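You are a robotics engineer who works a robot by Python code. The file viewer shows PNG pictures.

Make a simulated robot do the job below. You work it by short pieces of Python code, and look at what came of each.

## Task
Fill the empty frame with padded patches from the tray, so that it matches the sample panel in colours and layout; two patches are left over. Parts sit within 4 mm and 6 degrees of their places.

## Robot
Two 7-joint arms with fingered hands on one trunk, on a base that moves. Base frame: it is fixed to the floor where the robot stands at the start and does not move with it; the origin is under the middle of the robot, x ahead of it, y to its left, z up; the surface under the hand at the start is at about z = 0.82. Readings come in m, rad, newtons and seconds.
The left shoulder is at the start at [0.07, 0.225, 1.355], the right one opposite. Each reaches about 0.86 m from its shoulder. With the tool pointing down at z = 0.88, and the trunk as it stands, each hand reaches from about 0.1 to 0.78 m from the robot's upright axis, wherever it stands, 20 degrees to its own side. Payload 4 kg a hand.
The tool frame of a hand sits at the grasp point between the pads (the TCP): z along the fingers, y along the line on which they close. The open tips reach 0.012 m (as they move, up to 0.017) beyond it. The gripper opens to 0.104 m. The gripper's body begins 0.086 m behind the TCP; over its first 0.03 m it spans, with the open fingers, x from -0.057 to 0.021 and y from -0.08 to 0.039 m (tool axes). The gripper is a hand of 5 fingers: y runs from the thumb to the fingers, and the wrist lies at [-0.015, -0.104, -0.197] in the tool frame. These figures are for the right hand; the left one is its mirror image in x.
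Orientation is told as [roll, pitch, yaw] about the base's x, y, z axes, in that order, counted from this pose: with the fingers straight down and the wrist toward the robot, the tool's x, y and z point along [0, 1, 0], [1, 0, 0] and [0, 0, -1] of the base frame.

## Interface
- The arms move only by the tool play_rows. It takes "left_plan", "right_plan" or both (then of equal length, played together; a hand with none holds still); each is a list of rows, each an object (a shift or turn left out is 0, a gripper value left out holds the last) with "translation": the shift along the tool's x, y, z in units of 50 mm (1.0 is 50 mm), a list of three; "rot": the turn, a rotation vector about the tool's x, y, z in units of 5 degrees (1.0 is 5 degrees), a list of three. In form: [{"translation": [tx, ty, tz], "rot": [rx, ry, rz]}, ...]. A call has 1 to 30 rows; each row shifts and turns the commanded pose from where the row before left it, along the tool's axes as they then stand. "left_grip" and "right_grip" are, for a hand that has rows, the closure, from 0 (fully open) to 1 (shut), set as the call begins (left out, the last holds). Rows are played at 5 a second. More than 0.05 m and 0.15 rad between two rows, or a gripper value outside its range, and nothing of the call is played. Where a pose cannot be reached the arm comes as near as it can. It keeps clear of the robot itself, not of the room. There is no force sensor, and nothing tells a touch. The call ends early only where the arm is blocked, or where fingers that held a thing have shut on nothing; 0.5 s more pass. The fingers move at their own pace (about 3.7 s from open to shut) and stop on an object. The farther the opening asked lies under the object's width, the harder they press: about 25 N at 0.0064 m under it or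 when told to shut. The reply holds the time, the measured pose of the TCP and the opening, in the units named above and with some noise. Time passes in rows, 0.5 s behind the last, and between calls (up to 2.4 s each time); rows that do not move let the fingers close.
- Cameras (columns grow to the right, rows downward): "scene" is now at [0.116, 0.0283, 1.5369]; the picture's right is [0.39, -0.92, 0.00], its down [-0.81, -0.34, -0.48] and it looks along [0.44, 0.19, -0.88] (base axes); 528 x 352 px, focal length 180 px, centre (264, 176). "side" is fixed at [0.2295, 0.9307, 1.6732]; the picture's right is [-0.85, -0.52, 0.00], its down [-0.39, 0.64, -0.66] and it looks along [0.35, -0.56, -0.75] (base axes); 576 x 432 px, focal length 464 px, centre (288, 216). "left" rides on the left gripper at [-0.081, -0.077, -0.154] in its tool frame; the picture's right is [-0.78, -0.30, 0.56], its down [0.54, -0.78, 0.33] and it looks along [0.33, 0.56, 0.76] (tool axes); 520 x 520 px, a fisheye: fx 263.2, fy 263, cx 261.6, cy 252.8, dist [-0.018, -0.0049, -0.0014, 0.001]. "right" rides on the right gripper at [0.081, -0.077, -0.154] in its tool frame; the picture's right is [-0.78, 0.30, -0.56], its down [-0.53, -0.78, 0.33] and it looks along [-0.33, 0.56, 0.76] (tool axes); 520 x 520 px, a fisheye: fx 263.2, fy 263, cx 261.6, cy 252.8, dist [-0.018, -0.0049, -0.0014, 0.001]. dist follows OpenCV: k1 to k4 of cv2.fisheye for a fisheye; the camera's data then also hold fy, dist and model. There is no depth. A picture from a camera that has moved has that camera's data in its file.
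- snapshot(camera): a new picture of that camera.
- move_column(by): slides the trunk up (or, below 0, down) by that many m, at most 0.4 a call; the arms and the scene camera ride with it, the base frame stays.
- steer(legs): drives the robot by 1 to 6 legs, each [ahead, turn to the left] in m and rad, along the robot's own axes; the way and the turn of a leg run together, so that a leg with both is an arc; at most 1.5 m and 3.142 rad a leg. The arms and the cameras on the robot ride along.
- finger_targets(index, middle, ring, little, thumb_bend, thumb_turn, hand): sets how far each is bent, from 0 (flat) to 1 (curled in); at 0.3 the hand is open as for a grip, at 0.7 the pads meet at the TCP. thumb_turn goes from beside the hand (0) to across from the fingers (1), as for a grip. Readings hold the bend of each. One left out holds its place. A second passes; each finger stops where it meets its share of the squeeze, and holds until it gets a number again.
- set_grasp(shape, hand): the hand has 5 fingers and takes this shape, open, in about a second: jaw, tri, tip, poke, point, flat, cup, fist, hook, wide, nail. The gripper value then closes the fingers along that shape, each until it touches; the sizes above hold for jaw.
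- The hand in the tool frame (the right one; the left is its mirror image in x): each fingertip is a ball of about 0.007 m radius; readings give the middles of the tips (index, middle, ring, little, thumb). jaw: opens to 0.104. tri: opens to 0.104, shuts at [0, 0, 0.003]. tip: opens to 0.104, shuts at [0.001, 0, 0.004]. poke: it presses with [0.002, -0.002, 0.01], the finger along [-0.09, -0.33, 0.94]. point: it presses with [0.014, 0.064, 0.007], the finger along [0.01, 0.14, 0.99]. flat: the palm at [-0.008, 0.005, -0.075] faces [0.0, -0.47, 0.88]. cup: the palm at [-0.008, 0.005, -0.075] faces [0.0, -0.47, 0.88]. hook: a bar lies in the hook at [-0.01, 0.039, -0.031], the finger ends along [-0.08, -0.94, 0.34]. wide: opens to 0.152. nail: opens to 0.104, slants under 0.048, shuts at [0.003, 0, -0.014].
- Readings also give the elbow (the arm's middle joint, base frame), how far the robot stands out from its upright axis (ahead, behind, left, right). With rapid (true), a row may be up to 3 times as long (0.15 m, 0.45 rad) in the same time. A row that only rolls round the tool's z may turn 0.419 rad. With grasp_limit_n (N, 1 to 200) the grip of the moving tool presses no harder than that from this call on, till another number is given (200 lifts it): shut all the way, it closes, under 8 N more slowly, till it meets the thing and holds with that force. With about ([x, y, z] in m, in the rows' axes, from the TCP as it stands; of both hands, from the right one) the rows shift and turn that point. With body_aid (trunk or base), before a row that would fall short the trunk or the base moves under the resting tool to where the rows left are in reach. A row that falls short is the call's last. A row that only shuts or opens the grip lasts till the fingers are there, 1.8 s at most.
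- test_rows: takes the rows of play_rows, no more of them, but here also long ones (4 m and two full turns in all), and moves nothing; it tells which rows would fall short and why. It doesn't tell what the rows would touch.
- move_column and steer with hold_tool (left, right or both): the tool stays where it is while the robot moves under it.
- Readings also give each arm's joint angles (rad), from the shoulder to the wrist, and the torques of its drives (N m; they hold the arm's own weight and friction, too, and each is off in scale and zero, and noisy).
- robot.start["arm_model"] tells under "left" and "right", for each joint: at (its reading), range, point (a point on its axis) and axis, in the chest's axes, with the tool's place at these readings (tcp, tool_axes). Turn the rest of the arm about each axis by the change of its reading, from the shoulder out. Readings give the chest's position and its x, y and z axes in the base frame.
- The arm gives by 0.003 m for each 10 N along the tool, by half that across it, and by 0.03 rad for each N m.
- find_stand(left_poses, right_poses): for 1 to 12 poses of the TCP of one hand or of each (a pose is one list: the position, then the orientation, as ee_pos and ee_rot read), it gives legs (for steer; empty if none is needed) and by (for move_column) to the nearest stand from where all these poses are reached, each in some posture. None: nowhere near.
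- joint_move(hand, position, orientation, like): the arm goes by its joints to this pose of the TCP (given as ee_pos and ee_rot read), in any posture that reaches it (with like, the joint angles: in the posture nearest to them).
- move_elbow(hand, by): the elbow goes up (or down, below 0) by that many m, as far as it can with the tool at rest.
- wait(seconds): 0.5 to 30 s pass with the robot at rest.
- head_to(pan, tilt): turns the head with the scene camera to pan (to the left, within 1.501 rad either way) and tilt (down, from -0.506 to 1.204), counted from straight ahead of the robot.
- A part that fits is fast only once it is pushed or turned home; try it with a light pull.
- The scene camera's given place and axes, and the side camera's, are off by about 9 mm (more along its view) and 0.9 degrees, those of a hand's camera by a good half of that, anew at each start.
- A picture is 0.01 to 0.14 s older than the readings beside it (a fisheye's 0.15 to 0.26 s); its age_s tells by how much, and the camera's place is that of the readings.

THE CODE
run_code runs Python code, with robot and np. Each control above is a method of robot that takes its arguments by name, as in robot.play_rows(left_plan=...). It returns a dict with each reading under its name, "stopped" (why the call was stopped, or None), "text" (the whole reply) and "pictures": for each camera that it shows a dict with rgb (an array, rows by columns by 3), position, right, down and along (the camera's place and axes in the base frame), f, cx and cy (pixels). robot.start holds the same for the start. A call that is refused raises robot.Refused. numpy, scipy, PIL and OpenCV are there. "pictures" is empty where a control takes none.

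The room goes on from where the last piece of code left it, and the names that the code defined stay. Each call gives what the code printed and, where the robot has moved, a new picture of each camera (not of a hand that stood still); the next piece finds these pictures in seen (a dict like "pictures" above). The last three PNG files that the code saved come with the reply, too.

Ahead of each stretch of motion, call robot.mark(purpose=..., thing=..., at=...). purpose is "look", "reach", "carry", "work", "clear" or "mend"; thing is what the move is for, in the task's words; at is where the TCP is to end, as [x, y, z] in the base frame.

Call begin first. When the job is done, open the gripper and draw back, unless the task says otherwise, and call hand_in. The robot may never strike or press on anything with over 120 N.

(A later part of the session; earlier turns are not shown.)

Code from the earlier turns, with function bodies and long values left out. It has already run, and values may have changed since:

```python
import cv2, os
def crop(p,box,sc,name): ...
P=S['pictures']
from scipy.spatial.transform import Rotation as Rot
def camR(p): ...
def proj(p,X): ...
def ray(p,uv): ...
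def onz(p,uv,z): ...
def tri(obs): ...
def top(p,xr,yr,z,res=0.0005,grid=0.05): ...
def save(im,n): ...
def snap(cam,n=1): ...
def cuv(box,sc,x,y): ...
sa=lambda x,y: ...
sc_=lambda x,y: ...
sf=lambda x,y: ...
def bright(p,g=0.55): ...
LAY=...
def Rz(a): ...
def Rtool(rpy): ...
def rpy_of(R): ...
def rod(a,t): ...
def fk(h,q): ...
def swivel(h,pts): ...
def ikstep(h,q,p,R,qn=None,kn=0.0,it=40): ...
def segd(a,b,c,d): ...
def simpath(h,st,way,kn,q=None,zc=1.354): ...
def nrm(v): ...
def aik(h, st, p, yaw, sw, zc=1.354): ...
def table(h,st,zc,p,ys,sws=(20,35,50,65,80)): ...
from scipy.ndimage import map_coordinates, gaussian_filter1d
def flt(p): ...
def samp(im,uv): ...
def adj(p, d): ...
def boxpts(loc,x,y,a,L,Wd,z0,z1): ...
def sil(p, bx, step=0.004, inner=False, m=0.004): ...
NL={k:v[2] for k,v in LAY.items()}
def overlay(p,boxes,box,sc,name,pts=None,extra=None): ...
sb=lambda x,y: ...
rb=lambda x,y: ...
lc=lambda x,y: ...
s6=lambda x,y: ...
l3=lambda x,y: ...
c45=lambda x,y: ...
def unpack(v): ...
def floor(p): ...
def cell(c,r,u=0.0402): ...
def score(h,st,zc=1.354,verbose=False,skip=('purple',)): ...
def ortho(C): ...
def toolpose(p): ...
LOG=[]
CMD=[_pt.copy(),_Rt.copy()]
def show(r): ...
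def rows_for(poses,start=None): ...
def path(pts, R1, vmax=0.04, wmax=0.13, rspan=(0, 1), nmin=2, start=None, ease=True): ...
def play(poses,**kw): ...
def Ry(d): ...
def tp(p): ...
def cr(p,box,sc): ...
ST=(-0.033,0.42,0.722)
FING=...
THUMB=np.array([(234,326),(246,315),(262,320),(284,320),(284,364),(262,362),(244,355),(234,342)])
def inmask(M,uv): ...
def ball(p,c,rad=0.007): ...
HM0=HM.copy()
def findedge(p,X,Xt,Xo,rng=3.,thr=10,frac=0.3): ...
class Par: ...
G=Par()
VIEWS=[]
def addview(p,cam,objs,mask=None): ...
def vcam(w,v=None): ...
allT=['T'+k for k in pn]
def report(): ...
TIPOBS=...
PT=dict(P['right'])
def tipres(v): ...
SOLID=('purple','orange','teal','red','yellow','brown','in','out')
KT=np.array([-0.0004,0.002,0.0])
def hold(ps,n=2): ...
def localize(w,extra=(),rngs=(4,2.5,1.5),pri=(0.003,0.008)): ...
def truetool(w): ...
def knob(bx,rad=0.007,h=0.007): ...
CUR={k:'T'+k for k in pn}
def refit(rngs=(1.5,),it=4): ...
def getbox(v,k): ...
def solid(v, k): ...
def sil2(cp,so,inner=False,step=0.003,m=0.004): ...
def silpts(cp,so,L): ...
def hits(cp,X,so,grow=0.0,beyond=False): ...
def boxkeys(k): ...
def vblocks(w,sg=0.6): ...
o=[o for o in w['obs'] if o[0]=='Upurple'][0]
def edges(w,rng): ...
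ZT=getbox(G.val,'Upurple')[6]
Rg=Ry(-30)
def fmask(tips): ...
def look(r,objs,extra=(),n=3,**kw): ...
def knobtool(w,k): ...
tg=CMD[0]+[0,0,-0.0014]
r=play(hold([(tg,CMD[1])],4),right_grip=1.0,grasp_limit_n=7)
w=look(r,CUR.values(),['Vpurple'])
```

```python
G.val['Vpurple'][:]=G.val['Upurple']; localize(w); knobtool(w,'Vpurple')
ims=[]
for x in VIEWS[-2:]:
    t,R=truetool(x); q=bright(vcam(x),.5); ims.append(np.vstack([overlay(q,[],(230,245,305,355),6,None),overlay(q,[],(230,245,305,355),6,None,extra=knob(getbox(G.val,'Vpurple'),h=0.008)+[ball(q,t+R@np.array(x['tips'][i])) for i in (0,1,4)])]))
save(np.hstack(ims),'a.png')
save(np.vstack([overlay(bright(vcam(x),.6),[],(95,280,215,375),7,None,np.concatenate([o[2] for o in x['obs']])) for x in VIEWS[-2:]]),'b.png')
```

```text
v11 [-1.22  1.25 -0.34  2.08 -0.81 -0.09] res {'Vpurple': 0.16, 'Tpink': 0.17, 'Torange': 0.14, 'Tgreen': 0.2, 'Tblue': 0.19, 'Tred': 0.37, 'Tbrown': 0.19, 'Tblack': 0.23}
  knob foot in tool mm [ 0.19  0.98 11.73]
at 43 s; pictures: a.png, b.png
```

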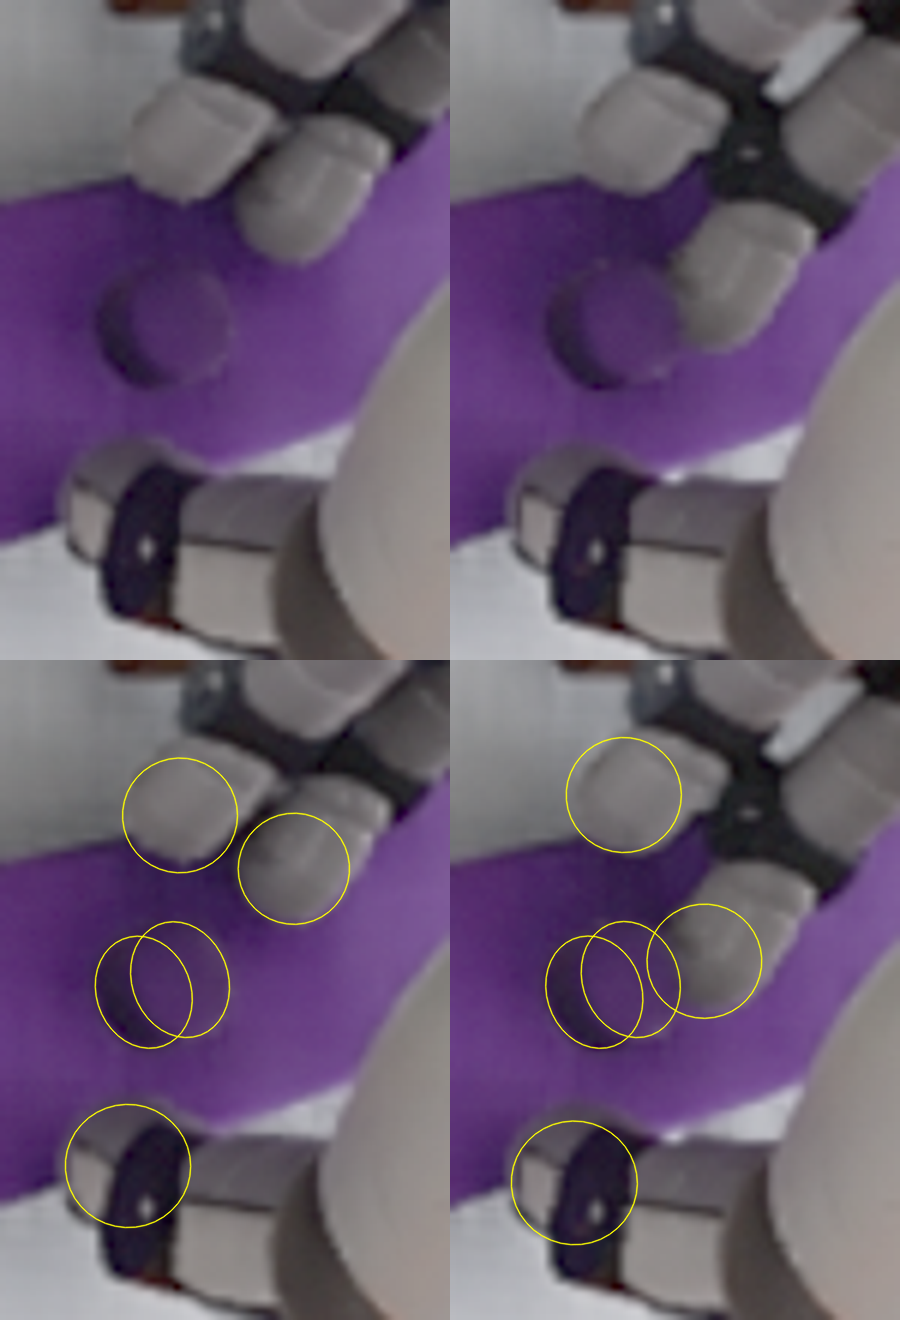

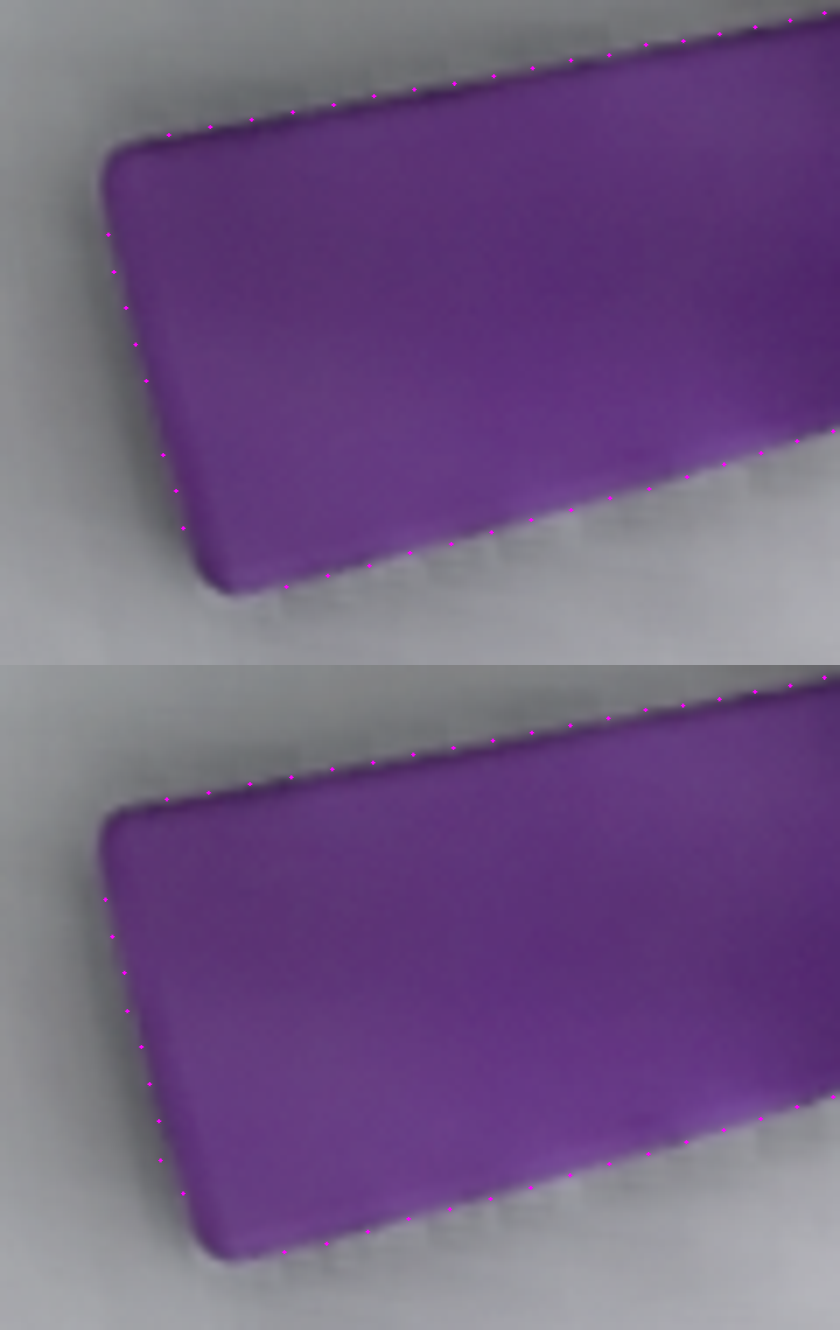

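```python
tg=CMD[0]+[0,0,0.0021]
r=play(hold([(tg,CMD[1])],4),right_grip=1.0); print(r['right_fingertips'],r['right_joint torques'],r['right_bend'])
G.add('Wpurple',G.val['Upurple'],[0.003,0.003,0.05]); CUR['purple']='Wpurple'
w=look(r,CUR.values(),['Wpurple'],rngs=(2.5,2,1.5)); knobtool(w,'Wpurple'); print(G.val['Wpurple']-G.val['Upurple'])
overlay(bright(vcam(w),.6),[],(200,230,330,350),8,'a.png',extra=knob(getbox(G.val,'Wpurple'),h=0.008))
```

```text
t 44.2 stopped None pos [0.3996, -0.0383, 0.851] rot [ -0.23   0.06 -30.19] gap 0.0124 base [-0.0332, 0.4203, 0.723] chest z 1.3537
  q [-0.888  0.12   1.     1.724  0.55  -0.698  0.403] swivel 72 elbow [0.0191, 0.0884, 1.1399]
[[0.0081, 0.0152, 0.0034], [-0.0092, 0.0029, 0.0021], [-0.0258, -0.0049, -0.0627], [-0.0369, -0.0058, -0.0693], [0.0016, -0.0121, 0.0024]] [-7.44, 5.89, 5.63, 5.59, -0.08, 0.4, 0.13] [0.65, 0.71, 1.0, 1.0, 0.65, 1.0]
  tool from cam [ 0.3994 -0.0396  0.851 ] [ -0.29  -0.1  -30.23] minus cmd mm [ 0.75 -0.79  0.44] [-0.3   0.05 -0.23]
v12 [-0.38  0.2   0.26  1.94 -0.34 -1.29] res {'Wpurple': 0.07, 'Tpink': 0.17, 'Torange': 0.15, 'Tgreen': 0.11, 'Tblue': 0.14, 'Tred': 0.33, 'Tbrown': 0.16, 'Tblack': 0.16}
  true tool [ 0.3997 -0.0395  0.8506] [ -0.28  -0.15 -30.1 ] minus cmd [ 1.05 -0.64  0.02]
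  knob foot in tool mm [ 1.14 -0.82 12.11]
[-0.0006241   0.00203141 -0.00686799]
at 44 s; pictures: scene, right, side, a.png
```

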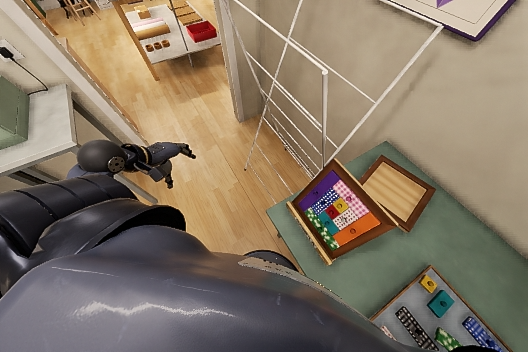

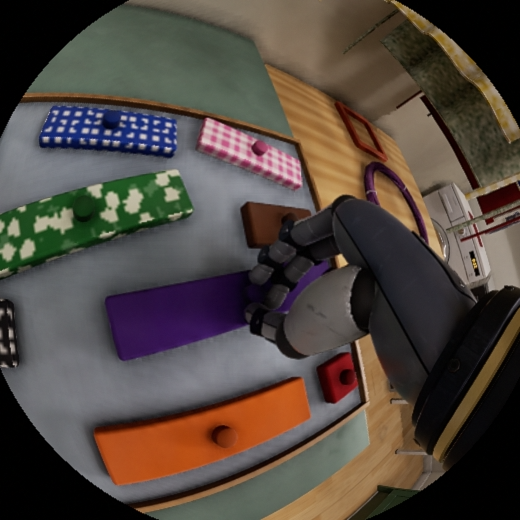

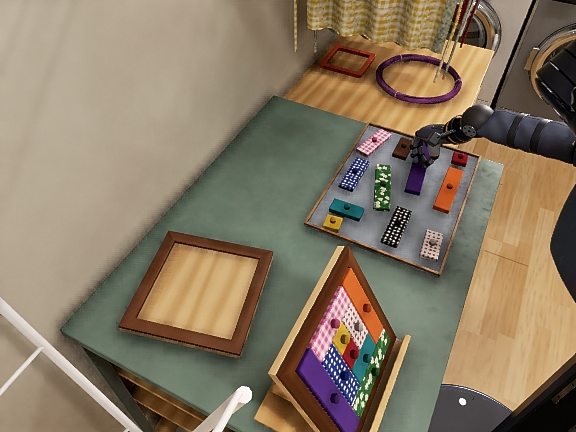

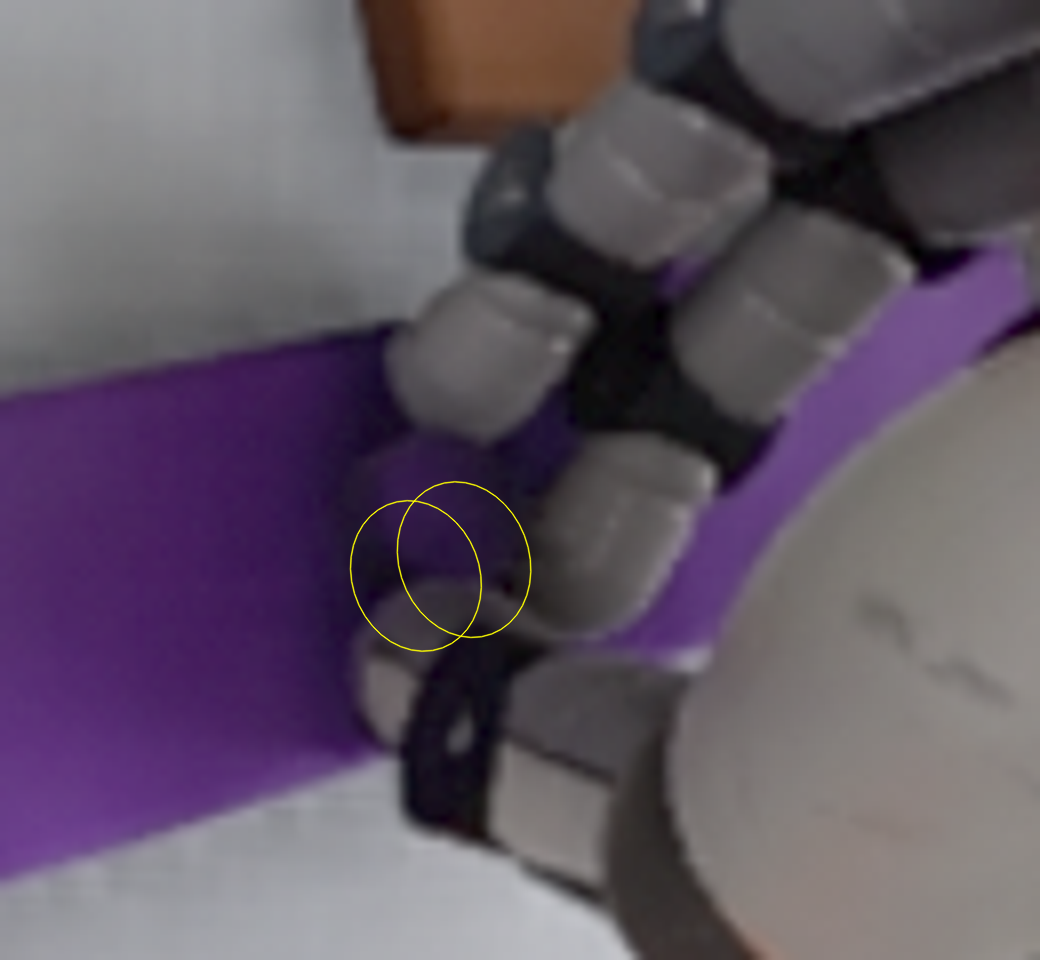

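```python
t,R=truetool(w); G.val['Wpurple'][:2]=(t+R@[0.0045,0.002,0.012])[:2]; G.pri['Wpurple']=(G.val['Wpurple'].copy(),np.array([.003,.003,.05]))
localize(w,['Wpurple'],rngs=(4,2.5,1.5)); knobtool(w,'Wpurple'); print(G.val['Wpurple']-G.val['Upurple'])
def inhand(w,k):
    t,R=truetool(w); c,Rp,_,_=solid(G.val,k); return R.T@(c-t),R.T@Rp
H=inhand(w,'Wpurple')
robot.mark(purpose='carry',thing='purple patch',at=[*map(float,cell(0,2)),0.86])
r=play(hold(path([CMD[0]+[0,0,0.035]],CMD[1],vmax=0.009),1)); print(r['right_fingertips'],r['right_joint torques'],r['right_bend'])
del CUR['purple']
def outline(so):
    c,R,hs,rho=so; out=[]
    for zz in (1,-1):
        q=np.array([[1,1,zz],[1,-1,zz],[-1,-1,zz],[-1,1,zz],[1,1,zz]],float); l=np.concatenate([np.linspace(q[i],q[i+1],14) for i in range(4)]); out.append(c+(l*(hs-0.3*rho))@R.T)
    return out
def lookheld(r,name,H,objs,extra=(),rngs=(6,4,2.5,1.5),p=None,sg=(.002,.002,.001,.03,.03,.04)):
    p=p or snap('right',3); t,R=tp(p); k='h'+name
    w=addview(p,'right',list(objs)+[k],fmask(r['right_fingertips'])); VIEWS.pop(); key='w%d'%len(HV); G.val[key]=G.val.pop(w['key']); G.pri[key]=G.pri.pop(w['key']); w['key']=key; HV.append(w); w['tips']=r['right_fingertips']
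    G.add(k,np.r_[t+R@H[0],Rot.from_matrix(R@H[1]).as_euler('xyz')],sg); localize(w,[k]+list(extra),rngs=rngs); t,R=truetool(w)
    H2=inhand(w,k); w['H']=H2; x=G.val[k]
    print('  true tool',np.round(t,4),np.round(np.degrees(rpy_of(R)),2),'minus cmd',np.round((t-CMD[0])*1e3,2))
    print('  held at',np.round(x[:3],4),np.round(np.degrees(x[3:]),2),'sd',np.round(G.sd[k]*1e3,1),'in tool',np.round(H2[0]*1e3,2),'turned in hand',np.round(np.degrees(Rot.from_matrix(H[1].T@H2[1]).as_rotvec()),2)); return w,H2
HV=[]
w,H2=lookheld(r,'purple',H,CUR.values())
overlay(bright(vcam(w),.6),[],(80,220,350,390),4.5,'a.png',np.concatenate([o[2] for o in w['obs']]),extra=outline(solid(G.val,'hpurple')))
```

```text
v12 [-0.39  0.21  0.25  1.99 -0.29 -1.33] res {'Wpurple': 0.15, 'Tpink': 0.18, 'Torange': 0.15, 'Tgreen': 0.11, 'Tblue': 0.14, 'Tred': 0.34, 'Tbrown': 0.16, 'Tblack': 0.18}
  knob foot in tool mm [ 4.    2.55 12.11]
[0.00372755 0.00282124 0.00388103]
t 45.9 stopped None pos [0.3988, -0.0401, 0.8846] rot [ -0.34   0.06 -30.19] gap 0.0033 base [-0.0332, 0.4203, 0.723] chest z 1.3537
  q [-0.946  0.12   1.04   1.817  0.588 -0.764  0.424] swivel 73 elbow [0.0142, 0.0842, 1.1557]
[[0.0087, 0.0133, 0.0041], [-0.0088, -0.0014, 0.0035], [-0.0251, -0.0055, -0.062], [-0.0372, -0.0071, -0.0669], [0.0013, -0.0115, 0.0031]] [-7.6, 5.58, 6.21, 5.2, -0.18, 0.54, 0.14] [0.64, 0.72, 0.99, 1.0, 0.67, 1.0]
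  tool from cam [ 0.3989 -0.0405  0.8839] [ -0.22   0.05 -30.24] minus cmd mm [ 0.27 -1.64 -1.66] [-0.17  0.15 -0.24]
w0 [ 0.24  0.82 -0.37  2.7   2.13 -1.47] res {'Tpink': 0.1, 'Torange': 0.14, 'Tgreen': 0.13, 'Tblue': 0.15, 'Tred': 0.26, 'Tteal': 1.59, 'Tbrown': 0.15, 'Tblack': 0.4, 'hpurple': 0.06}
  true tool [ 0.3984 -0.0409  0.8844] [ -0.32  -0.11 -30.13] minus cmd [-0.23 -2.05 -1.18]
  held at [ 0.4032 -0.0385  0.8638] [  0.12   0.97 105.81] sd [ 0.2  0.2  0.6 29.9 11.   1.8] in tool [ 4.63  2.93 20.6 ] turned in hand [0.02 0.98 4.47]
at 46 s; pictures: scene, right, side, a.png
```

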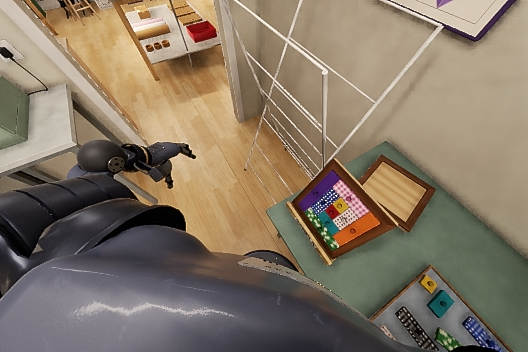

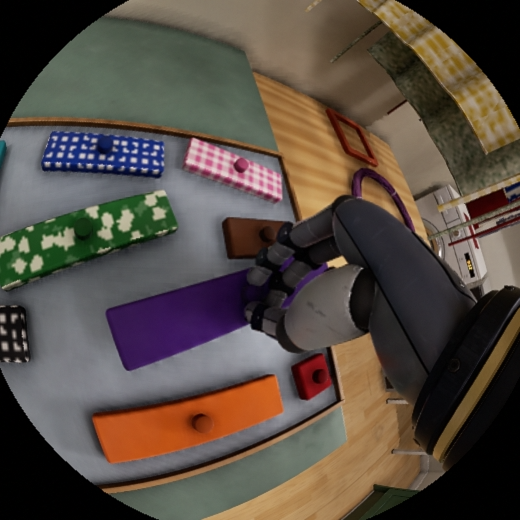

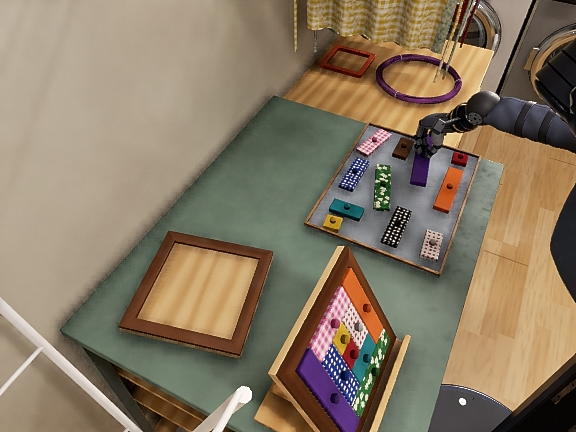

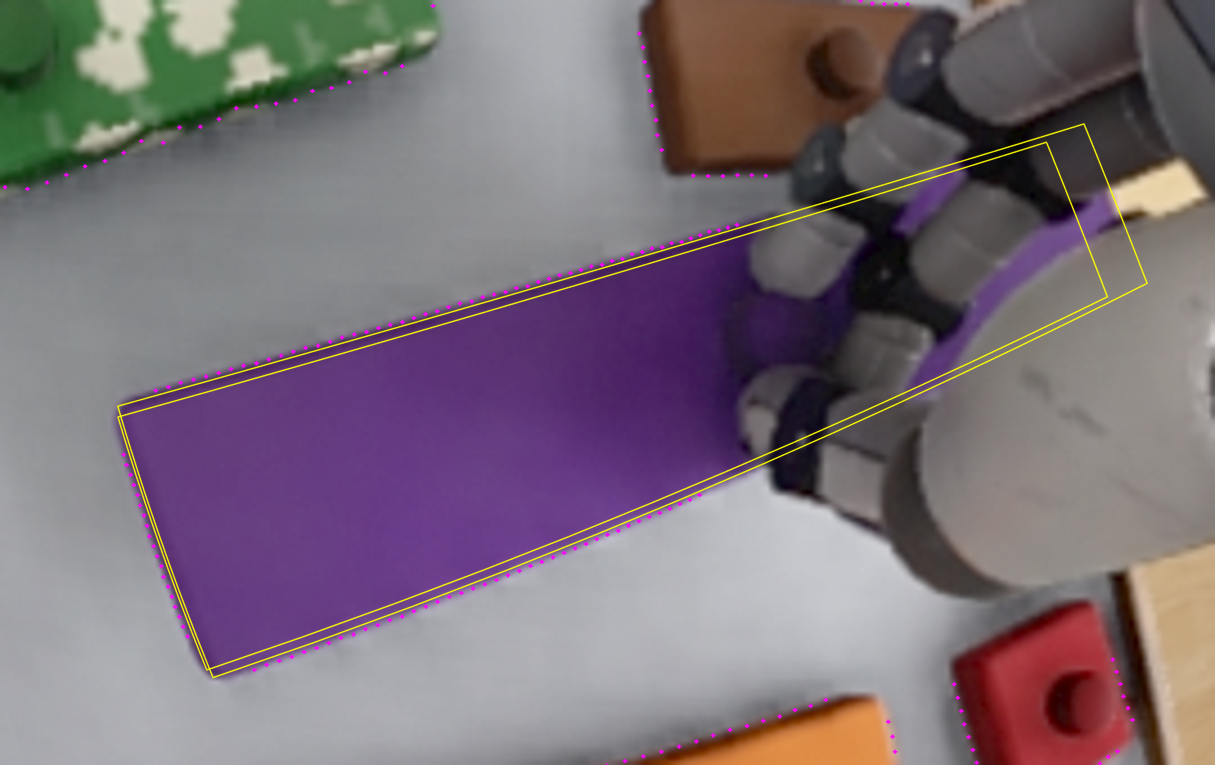

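```python
def fr2w(a,b):  # a: up the frame, b: to its left
    f=G.val['fr']; return f[:2]+a*np.array([np.cos(f[2]),np.sin(f[2])])+b*np.array([-np.sin(f[2]),np.cos(f[2])])
def w2fr(xy):
    f=G.val['fr']; d=np.asarray(xy)[:2]-f[:2]; return np.array([d@[np.cos(f[2]),np.sin(f[2])],d@[-np.sin(f[2]),np.cos(f[2])]])
def nominal(name): c,r_=LAY[name][:2]; return np.array([(2-r_)*0.04,(2-c)*0.04])
ZF=lambda:G.val['frd'][2]-G.val['frd'][3]
def puttarget(name,H,off,zb,yaw0,level=False):
    per=np.pi/2 if NL[name]==1 else np.pi; Rt=Ry(yaw0); Rp=Rt@H[1]; a=np.arctan2(Rp[1,0],Rp[0,0]); d=(G.val['fr'][2]+np.radians(LAY[name][3])-a+per/2)%per-per/2
    Rt=Rz(a+d)@H[1].T if level else Rz(d)@Rt
    c=np.r_[fr2w(*(nominal(name)+off)),ZF()+zb+0.007]; return c-Rt@H[0],Rt
H=H2; tg,Rg=puttarget('purple',H,[0,-0.002],0.017,62); print(tg,np.degrees(rpy_of(Rg)))
table('right',ST,1.354,tg-[0,0,0.017],[62])
ps=hold(path([CMD[0]+[0.03,0.03,0.025],[0.58,0.18,0.91],[0.68,0.45,0.91],tg+[0,0,0.03],tg],Rg,vmax=0.04,rspan=(0.05,0.85))); print(len(ps))
print(robot.test_rows(right_plan=rows_for(ps))['text'][:200])
cl=aik('right',ST,tg-[0,0,0.017],np.radians(62),np.radians(20))[5]; assert cl>0.07
robot.mark(purpose='carry',thing='purple patch',at=(tg-[0,0,0.017]).tolist())
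r=play(ps); print(r['right_fingertips'])
w,H2=lookheld(r,'purple',H,['fin','fout'])
def status(name):
    x=G.val['h'+name]; per=np.pi/2 if NL[name]==1 else np.pi; da=(x[5]-G.val['fr'][2]-np.radians(LAY[name][3])+per/2)%per-per/2; d=w2fr(x)-nominal(name)
    print('  %s: off (up,left) mm'%name,np.round(d*1e3,2),'turn %.2f'%np.degrees(da),'bottom over floor %.1f'%((x[2]-0.007-ZF())*1e3),'tilt',np.round(np.degrees(x[3:5]),2)); return d,da
status('purple')
overlay(bright(vcam(w),.7),[],(40,150,400,480),3.5,'a.png',np.concatenate([o[2] for o in w['obs']]),extra=outline(solid(G.val,'hpurple'))+outline(solid(G.val,'fin')))
```

```text
[0.6371195  0.63722821 0.87842076] [ 0.          0.         62.13143903]
   yaw 62 L 0.577 0.68 j2 q6-1.0 cl0.07 | 0.80 j2 q6-0.9 cl0.09 | 0.91 j2 q6-0.8 cl0.11 | 0.99 j4 q6-0.7 cl0.13 | 0.99 j4 q6-0.6 cl0.14
27
every row is in reach
right fingertips at the last pose, as now bent (base frame): [[0.638, 0.652, 0.874], [0.647, 0.632, 0.875], [0.659, 0.62, 0.94], [0.669, 0.613, 0.945], [0.633, 0.627, 0.875]]
Traceback (most recent call last):
  File "code38", line 16, in <module>
    cl=aik('right',ST,tg-[0,0,0.017],np.radians(62),np.radians(20))[5]; assert cl>0.07
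                                                                               ^^^^^^^
AssertionError
at 46 s; pictures: scene, side
```

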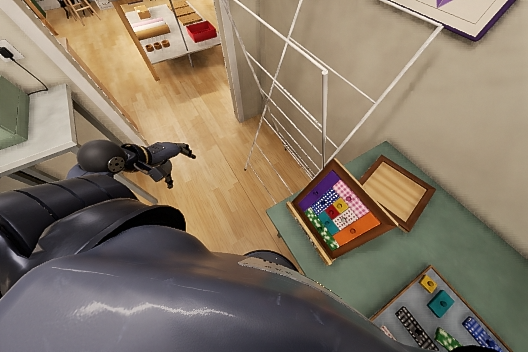

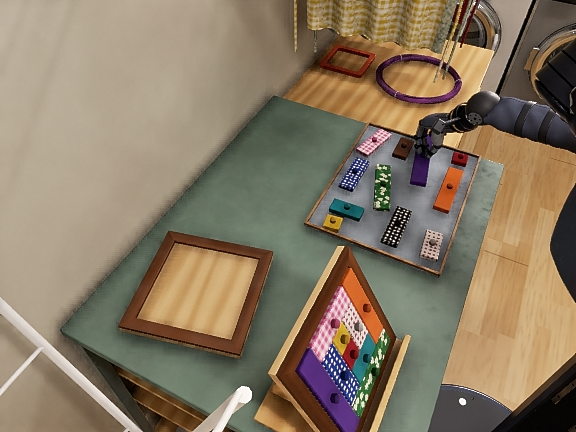

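```python
def status(name):
    x=G.val['h'+name]; per=np.pi/2 if NL[name]==1 else np.pi; da=(x[5]-G.val['fr'][2]-np.radians(LAY[name][3])+per/2)%per-per/2; d=w2fr(x)-nominal(name)
    print('  %s: off (up,left) mm'%name,np.round(d*1e3,2),'turn %.2f'%np.degrees(da),'bottom over floor %.1f'%((x[2]-0.007-ZF())*1e3),'tilt',np.round(np.degrees(x[3:5]),2)); return d,da
ps=hold(path([CMD[0]+[0.03,0.03,0.025],[0.58,0.18,0.91],[0.67,0.42,0.91],[0.652,0.56,0.895]],Rg,vmax=0.04,rspan=(0.05,0.95)),1)
robot.mark(purpose='carry',thing='purple patch',at=(tg-[0,0,0.017]).tolist())
r=play(ps); print(r['right_fingertips'])
w,H2=lookheld(r,'purple',H,['fin','fout']); status('purple')
overlay(bright(vcam(w),.7),[],(40,120,400,450),3.5,'a.png',np.concatenate([o[2] for o in w['obs']]),extra=outline(solid(G.val,'hpurple'))+outline(solid(G.val,'fin')))
```

```text
t 51.4 stopped None pos [0.6531, 0.5592, 0.8954] rot [ 0.06  0.11 62.05] gap 0.0009 base [-0.0332, 0.4203, 0.723] chest z 1.356
  q [ 0.431  0.59  -0.297  1.232  0.881 -0.951 -0.389] swivel 44 elbow [0.3854, 0.2536, 1.1111]
[[0.0087, 0.0136, 0.0051], [-0.0091, -0.003, 0.0025], [-0.0261, -0.0055, -0.0625], [-0.0372, -0.0071, -0.0669], [0.0019, -0.0109, 0.0029]]
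  tool from cam [0.6524 0.5579 0.895 ] [ 0.    0.12 62.13] minus cmd mm [ 0.44 -2.11  0.01] [-0.11  0.06 -0.  ]
w1 [-1.34  1.69  0.55  3.49  2.55  1.5 ] res {'fin': 0.15, 'fout': 0.14, 'hpurple': 0.15}
  true tool [0.6522 0.5572 0.8936] [-0.01 -0.14 62.12] minus cmd [ 0.16 -2.8  -1.36]
  held at [0.6487 0.5615 0.8731] [   0.58    1.42 -165.53] sd [ 0.1  0.2  0.6 29.4 11.1  1.9] in tool [ 5.05  2.16 20.59] turned in hand [ 0.78  0.63 -3.59]
  purple: off (up,left) mm [-11.33 -82.95] turn -3.60 bottom over floor 32.2 tilt [0.58 1.42]
at 51 s; pictures: scene, right, side, a.png
```

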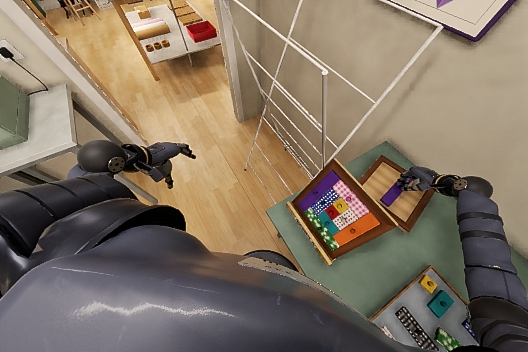

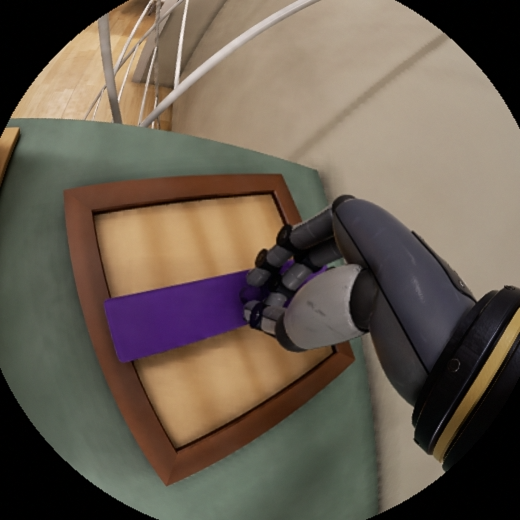

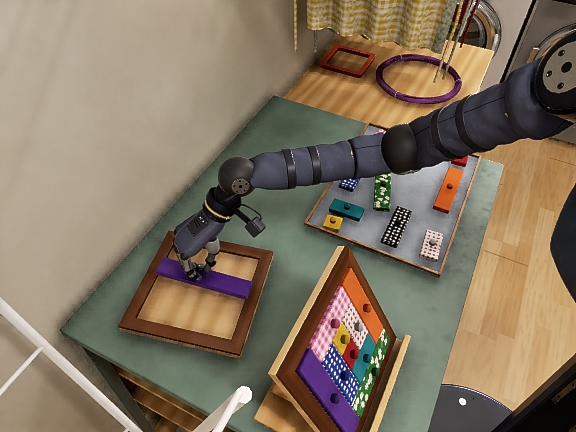

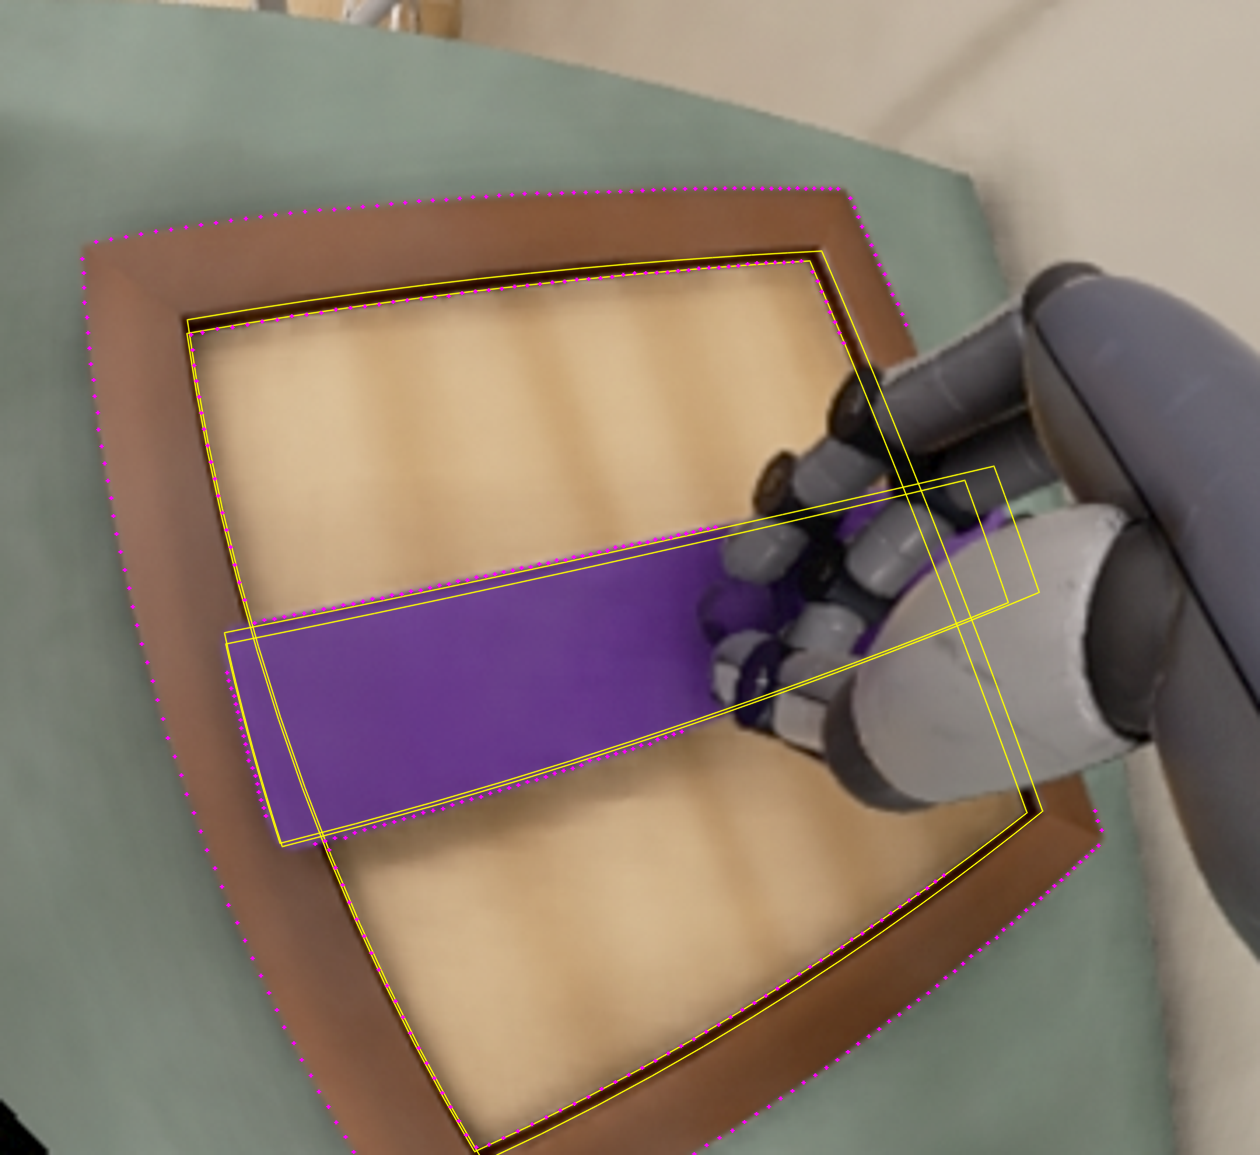

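```python
def sidemask(t,R,tips,r=None):
    q=adj(P['side'],G.val['m_side']); M=np.ones((432,576),np.uint8); tips=np.array(tips)
    caps=[(tips[i],np.array([tips[i][0],tips[i][1]*0.6+0.026,-0.03]),0.011) for i in (0,1)]+[(np.array([tips[i][0],tips[i][1]*0.6+0.026,-0.03]),np.array([tips[i][0],0.035,-0.075]),0.013) for i in (0,1)]
    caps+=[(tips[4],np.array([0,tips[4][1]*0.6-0.022,-0.03]),0.012),(np.array([0,tips[4][1]*0.6-0.022,-0.03]),np.array([0,-0.04,-0.11]),0.02),(np.array([-0.037,0.02,-0.035]),np.array([-0.037,0.02,-0.07]),0.026),(np.array([-0.015,0.01,-0.09]),np.array([-0.015,-0.104,-0.197]),0.045),(np.array([0.081,-0.077,-0.154]),np.array([0.0,-0.08,-0.17]),0.03)]
    for a,b,rad in caps:
        for s in np.linspace(0,1,14):
            X=t+R@(a+(b-a)*s); uv=proj(q,X); cv2.circle(M,(int(round(uv[0])),int(round(uv[1]))),int(round(rad*q['f']/((X-q['position'])@q['along']))),0,-1)
    return M
def hview(p,cam,objs,mask):
    key='w%d'%len(HV); G.add(key,np.zeros(6),[.003]*3+[.008]*3 if cam=='right' else [.001]*3+[.001]*3); w=dict(p=p,cam=cam,objs=list(objs),mask=mask,key=key); HV.append(w); return w
def lookheld(r,name,H,objs,extra=(),rngs=(6,4,2.5,1.5),p=None,ps=None,sg=(.002,.002,.001,.03,.03,.04),side=True,sobjs=None):
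    p=p or snap('right',3); t,R=tp(p); k='h'+name
    w=hview(p,'right',list(objs)+[k],fmask(r['right_fingertips'])); w['tips']=r['right_fingertips']
    G.add(k,np.r_[t+R@H[0],Rot.from_matrix(R@H[1]).as_euler('xyz')],sg); localize(w,[k]+list(extra),rngs=rngs); t,R=truetool(w)
    G.pri[k]=(np.r_[t+R@H[0],G.pri[k][0][3:]],np.array(sg))
    if side:
        ws=hview(ps or snap('side',3),'side',list(sobjs or objs)+[k],sidemask(t,R,w['tips'])); w['side']=ws
        for rng in (2,1.3):
            edges(w,1.5); edges(ws,rng); G.solve(vblocks(w)+vblocks(ws),[w['key'],ws['key'],k]+list(extra),it=5,c=1.0)
    t,R=truetool(w); H2=inhand(w,k); w['H']=H2; x=G.val[k]
    print('  true tool',np.round(t,4),np.round(np.degrees(rpy_of(R)),2),'minus cmd',np.round((t-CMD[0])*1e3,2))
    print('  held at',np.round(x[:3],4),np.round(np.degrees(x[3:]),2),'sd',np.round(G.sd[k]*1e3,1),'in tool',np.round(H2[0]*1e3,2),'turned in hand',np.round(np.degrees(Rot.from_matrix(H[1].T@H2[1]).as_rotvec()),2)); return w,H2
def pics(w,box=(60,180,380,440),sc=4,sbox=(110,215,290,365)):
    ex=sum([outline(solid(G.val,k)) for k in w['objs'] if k[0]=='h'],[])
    overlay(bright(vcam(w),.7),[],box,sc,'a.png',np.concatenate([o[2] for o in w['obs']]),extra=ex)
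    if 'side' in w: overlay(bright(vcam(w['side']),.8),[],sbox,6,'b.png',np.concatenate([o[2] for o in w['side']['obs']]),extra=ex)
w,H=lookheld(r,'purple',H2,['fin','fout'],p=w['p']); status('purple')
tg,Rg=puttarget('purple',H,[0,-0.0015],0.013,65); print(tg,np.degrees(rpy_of(Rg)))
robot.mark(purpose='carry',thing='purple patch',at=(tg-[0,0,0.013]).tolist())
r=play(hold(path([tg+[0,0,0.012],tg],Rg,vmax=0.025),2)); print(r['right_fingertips'])
w,H2=lookheld(r,'purple',H,['fin','fout']); status('purple'); pics(w)
```

```text
tool from cam [0.6524 0.5579 0.895 ] [ 0.    0.12 62.13] minus cmd mm [ 0.44 -2.11  0.01] [-0.11  0.06 -0.  ]
w2 [-1.34  1.7   0.54  3.5   2.59  1.54] res {'fin': 0.15, 'fout': 0.14, 'hpurple': 0.15}
  true tool [0.6521 0.5573 0.8936] [-0.03 -0.12 62.12] minus cmd [ 0.14 -2.74 -1.36]
  held at [0.6487 0.5617 0.872 ] [  -1.19    0.76 -165.48] sd [ 0.1  0.2  0.3 16.5  3.4  1.4] in tool [ 5.11  2.31 21.63] turned in hand [-1.8  -0.67  0.05]
  purple: off (up,left) mm [-11.26 -82.75] turn -3.55 bottom over floor 31.2 tilt [-1.19  0.76]
[0.63794839 0.63825201 0.87545283] [ 0.          0.         65.66630005]
t 53.1 stopped None pos [0.6391, 0.6369, 0.8748] rot [ 0.06  0.23 65.49] gap 0.0 base [-0.0333, 0.4203, 0.723] chest z 1.356
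  q [ 0.579  0.426 -0.391  1.028  0.81  -0.899 -0.431] swivel 37 elbow [0.3903, 0.3211, 1.1118]
[[0.0087, 0.0136, 0.0051], [-0.0091, -0.003, 0.0025], [-0.025, -0.0058, -0.0608], [-0.0372, -0.0071, -0.0669], [0.0013, -0.0112, 0.0028]]
  tool from cam [0.6398 0.638  0.8738] [ 0.02  0.11 65.52] minus cmd mm [ 1.81 -0.28 -1.65] [-0.1   0.06 -0.14]
w4 [-0.57  1.05 -1.    0.77  1.54 -1.73] res {'fin': 0.15, 'fout': 0.11, 'hpurple': 0.16}
  true tool [0.639  0.6372 0.8734] [-0.29  0.31 65.61] minus cmd [ 1.05 -1.01 -2.05]
  held at [0.6309 0.6403 0.8548] [  -2.96  -10.69 -161.47] sd [ 0.1  0.2  0.3 22.5  3.3  1.7] in tool [ 8.7  -0.49 18.52] turned in hand [ -2.21 -11.36   0.15]
  purple: off (up,left) mm [-3.84 -2.56] turn 0.46 bottom over floor 14.0 tilt [ -2.96 -10.69]
at 53 s; pictures: scene, right, side, a.png, b.png
```

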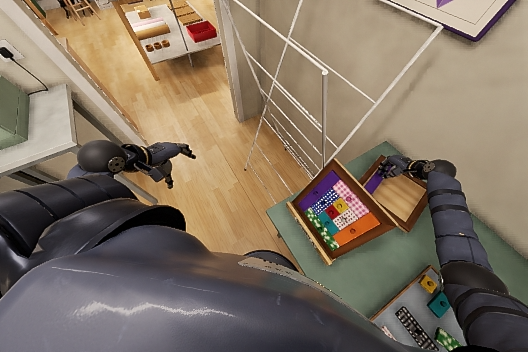

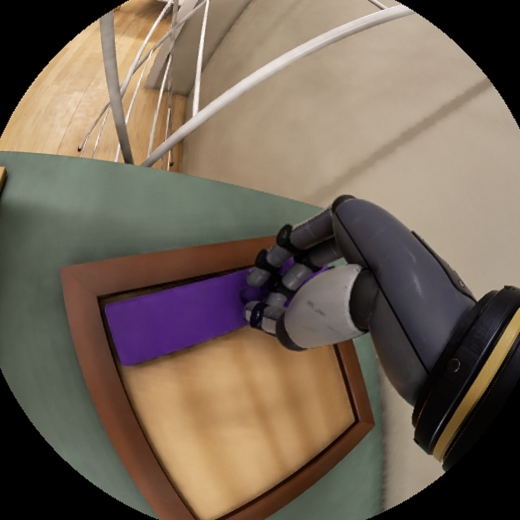

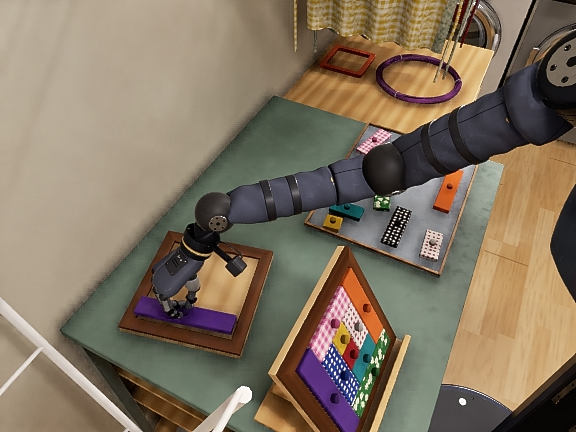

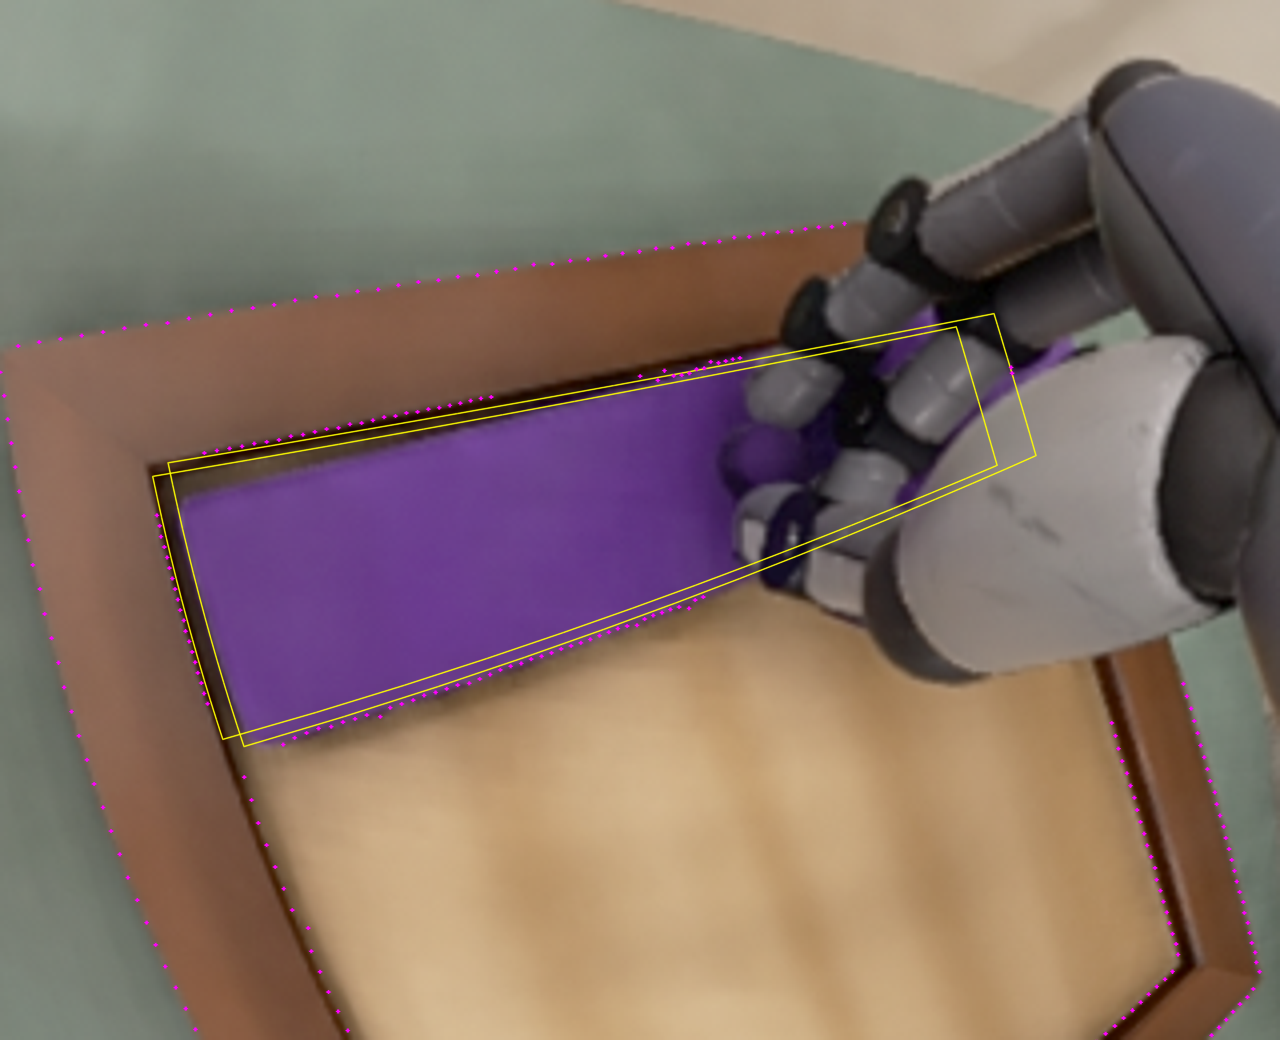

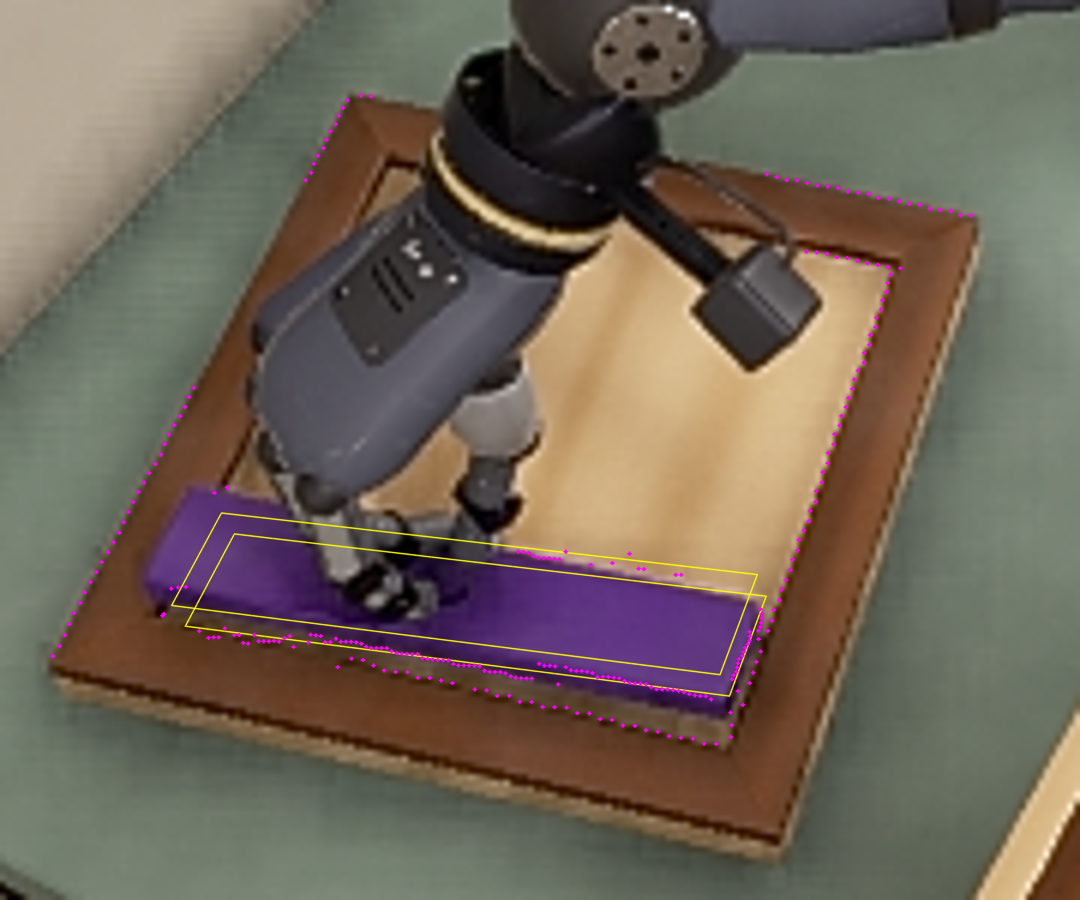

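```python
CMAP={'purple':lambda c:(c[...,2]-c[...,1])/(c.sum(-1)+40)*300,
'orange':lambda c:(c[...,0]-c[...,1])*0.6+(c[...,0]-c[...,2])/(c.sum(-1)+40)*100,
'teal':lambda c:((c[...,1]+c[...,2])/2-c[...,0])/(c.sum(-1)+40)*250,
'yellow':lambda c:(c[...,1]-c[...,2])/(c.sum(-1)+40)*300,
'red':lambda c:(c[...,0]-2*c[...,1]+c[...,2])/(c.sum(-1)+40)*150}
def findcol(p,X,Xt,Xo,name,rng):
    uv=proj(p,X); t=nrm(proj(p,Xt)-uv); n=np.stack([-t[:,1],t[:,0]],-1); n*=np.sign(((proj(p,Xo)-uv)*n).sum(1))[:,None]
    s=np.arange(-rng-2.5,rng+2.51,0.1); pr=samp(flt(p),uv[:,None]+n[:,None]*s[None,:,None]); m=CMAP[name](pr)
    g=-gaussian_filter1d(m,8,axis=1,order=1)*10; g[:,:22]=0; g[:,-22:]=0; j=g.argmax(1); I=np.arange(len(j)); ok=(g[I,j]>6)&(j>22)&(j<len(s)-23)
    # refine on the plain colour gradient if it has a peak right there
    g2=np.linalg.norm(gaussian_filter1d(pr,5,axis=1,order=1),axis=-1)*10; near=np.abs(np.arange(len(s))[None]-j[:,None])<=9; j2=(g2*near).argmax(1); good=(np.abs(j2-j)<9)&(g2[I,j2]>9); j=np.where(good,j2,j)
    e=np.full((len(X),2),np.nan); e[ok]=(uv+n*s[j][:,None])[ok]; return e,n,g[I,j]
def edges(w,rng):
    p=vcam(w); w['obs']=[]; cp=p['position']; sos={k:solid(G.val,k) for k in w['objs']}
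    for k in w['objs']:
        so=sos[k]; L=sil2(cp,so,inner=(k=='fin'),step=0.004 if k[0]!='h' else 0.002); X=silpts(cp,so,L); so_=k[1:] in SOLID; a=(p,X,X+1e-4*L[:,1]@so[1].T,X+1e-4*L[:,2]@so[1].T)
        e,n,g=findcol(*a,k[1:],rng) if k[1:] in CMAP else findedge(*a,rng=rng,thr=9 if so_ else 17,frac=0.7 if so_ else 0.4); ok=np.isfinite(e[:,0])
        if k=='fout': ok&=L[:,0,2]>0
        if w['mask'] is not None: ok&=inmask(w['mask'],e)
        for k2 in w['objs']:
            if k2!=k and k2[0]!='f': ok&=~hits(cp,X,sos[k2],0.001 if k[0]=='f' else -0.0005,beyond=(k[1:] not in CMAP))
        w['obs'].append((k,L[ok],e[ok],n[ok]))
w,H2=lookheld(r,'purple',H,['fin','fout'],p=w['p'],ps=w['side']['p'],rngs=(4,2.5,1.5)); status('purple'); pics(w)
```

```text
tool from cam [0.6398 0.638  0.8738] [ 0.02  0.11 65.52] minus cmd mm [ 1.81 -0.28 -1.65] [-0.1   0.06 -0.14]
w6 [ 0.08  1.76 -1.49  3.61  0.8   0.71] res {'fin': 0.13, 'fout': 0.12, 'hpurple': 0.35}
  true tool [0.6392 0.637  0.8738] [-0.18  0.18 65.59] minus cmd [ 1.21 -1.28 -1.69]
  held at [0.6349 0.6419 0.8541] [  -2.44    2.08 -159.7 ] sd [ 0.1  0.1  0.3 18.3  4.1  1.5] in tool [ 5.96  2.83 19.66] turned in hand [-1.63  1.35  2.34]
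  purple: off (up,left) mm [ 0.49 -2.23] turn 2.23 bottom over floor 13.3 tilt [-2.44  2.08]
at 53 s; pictures: a.png, b.png
```

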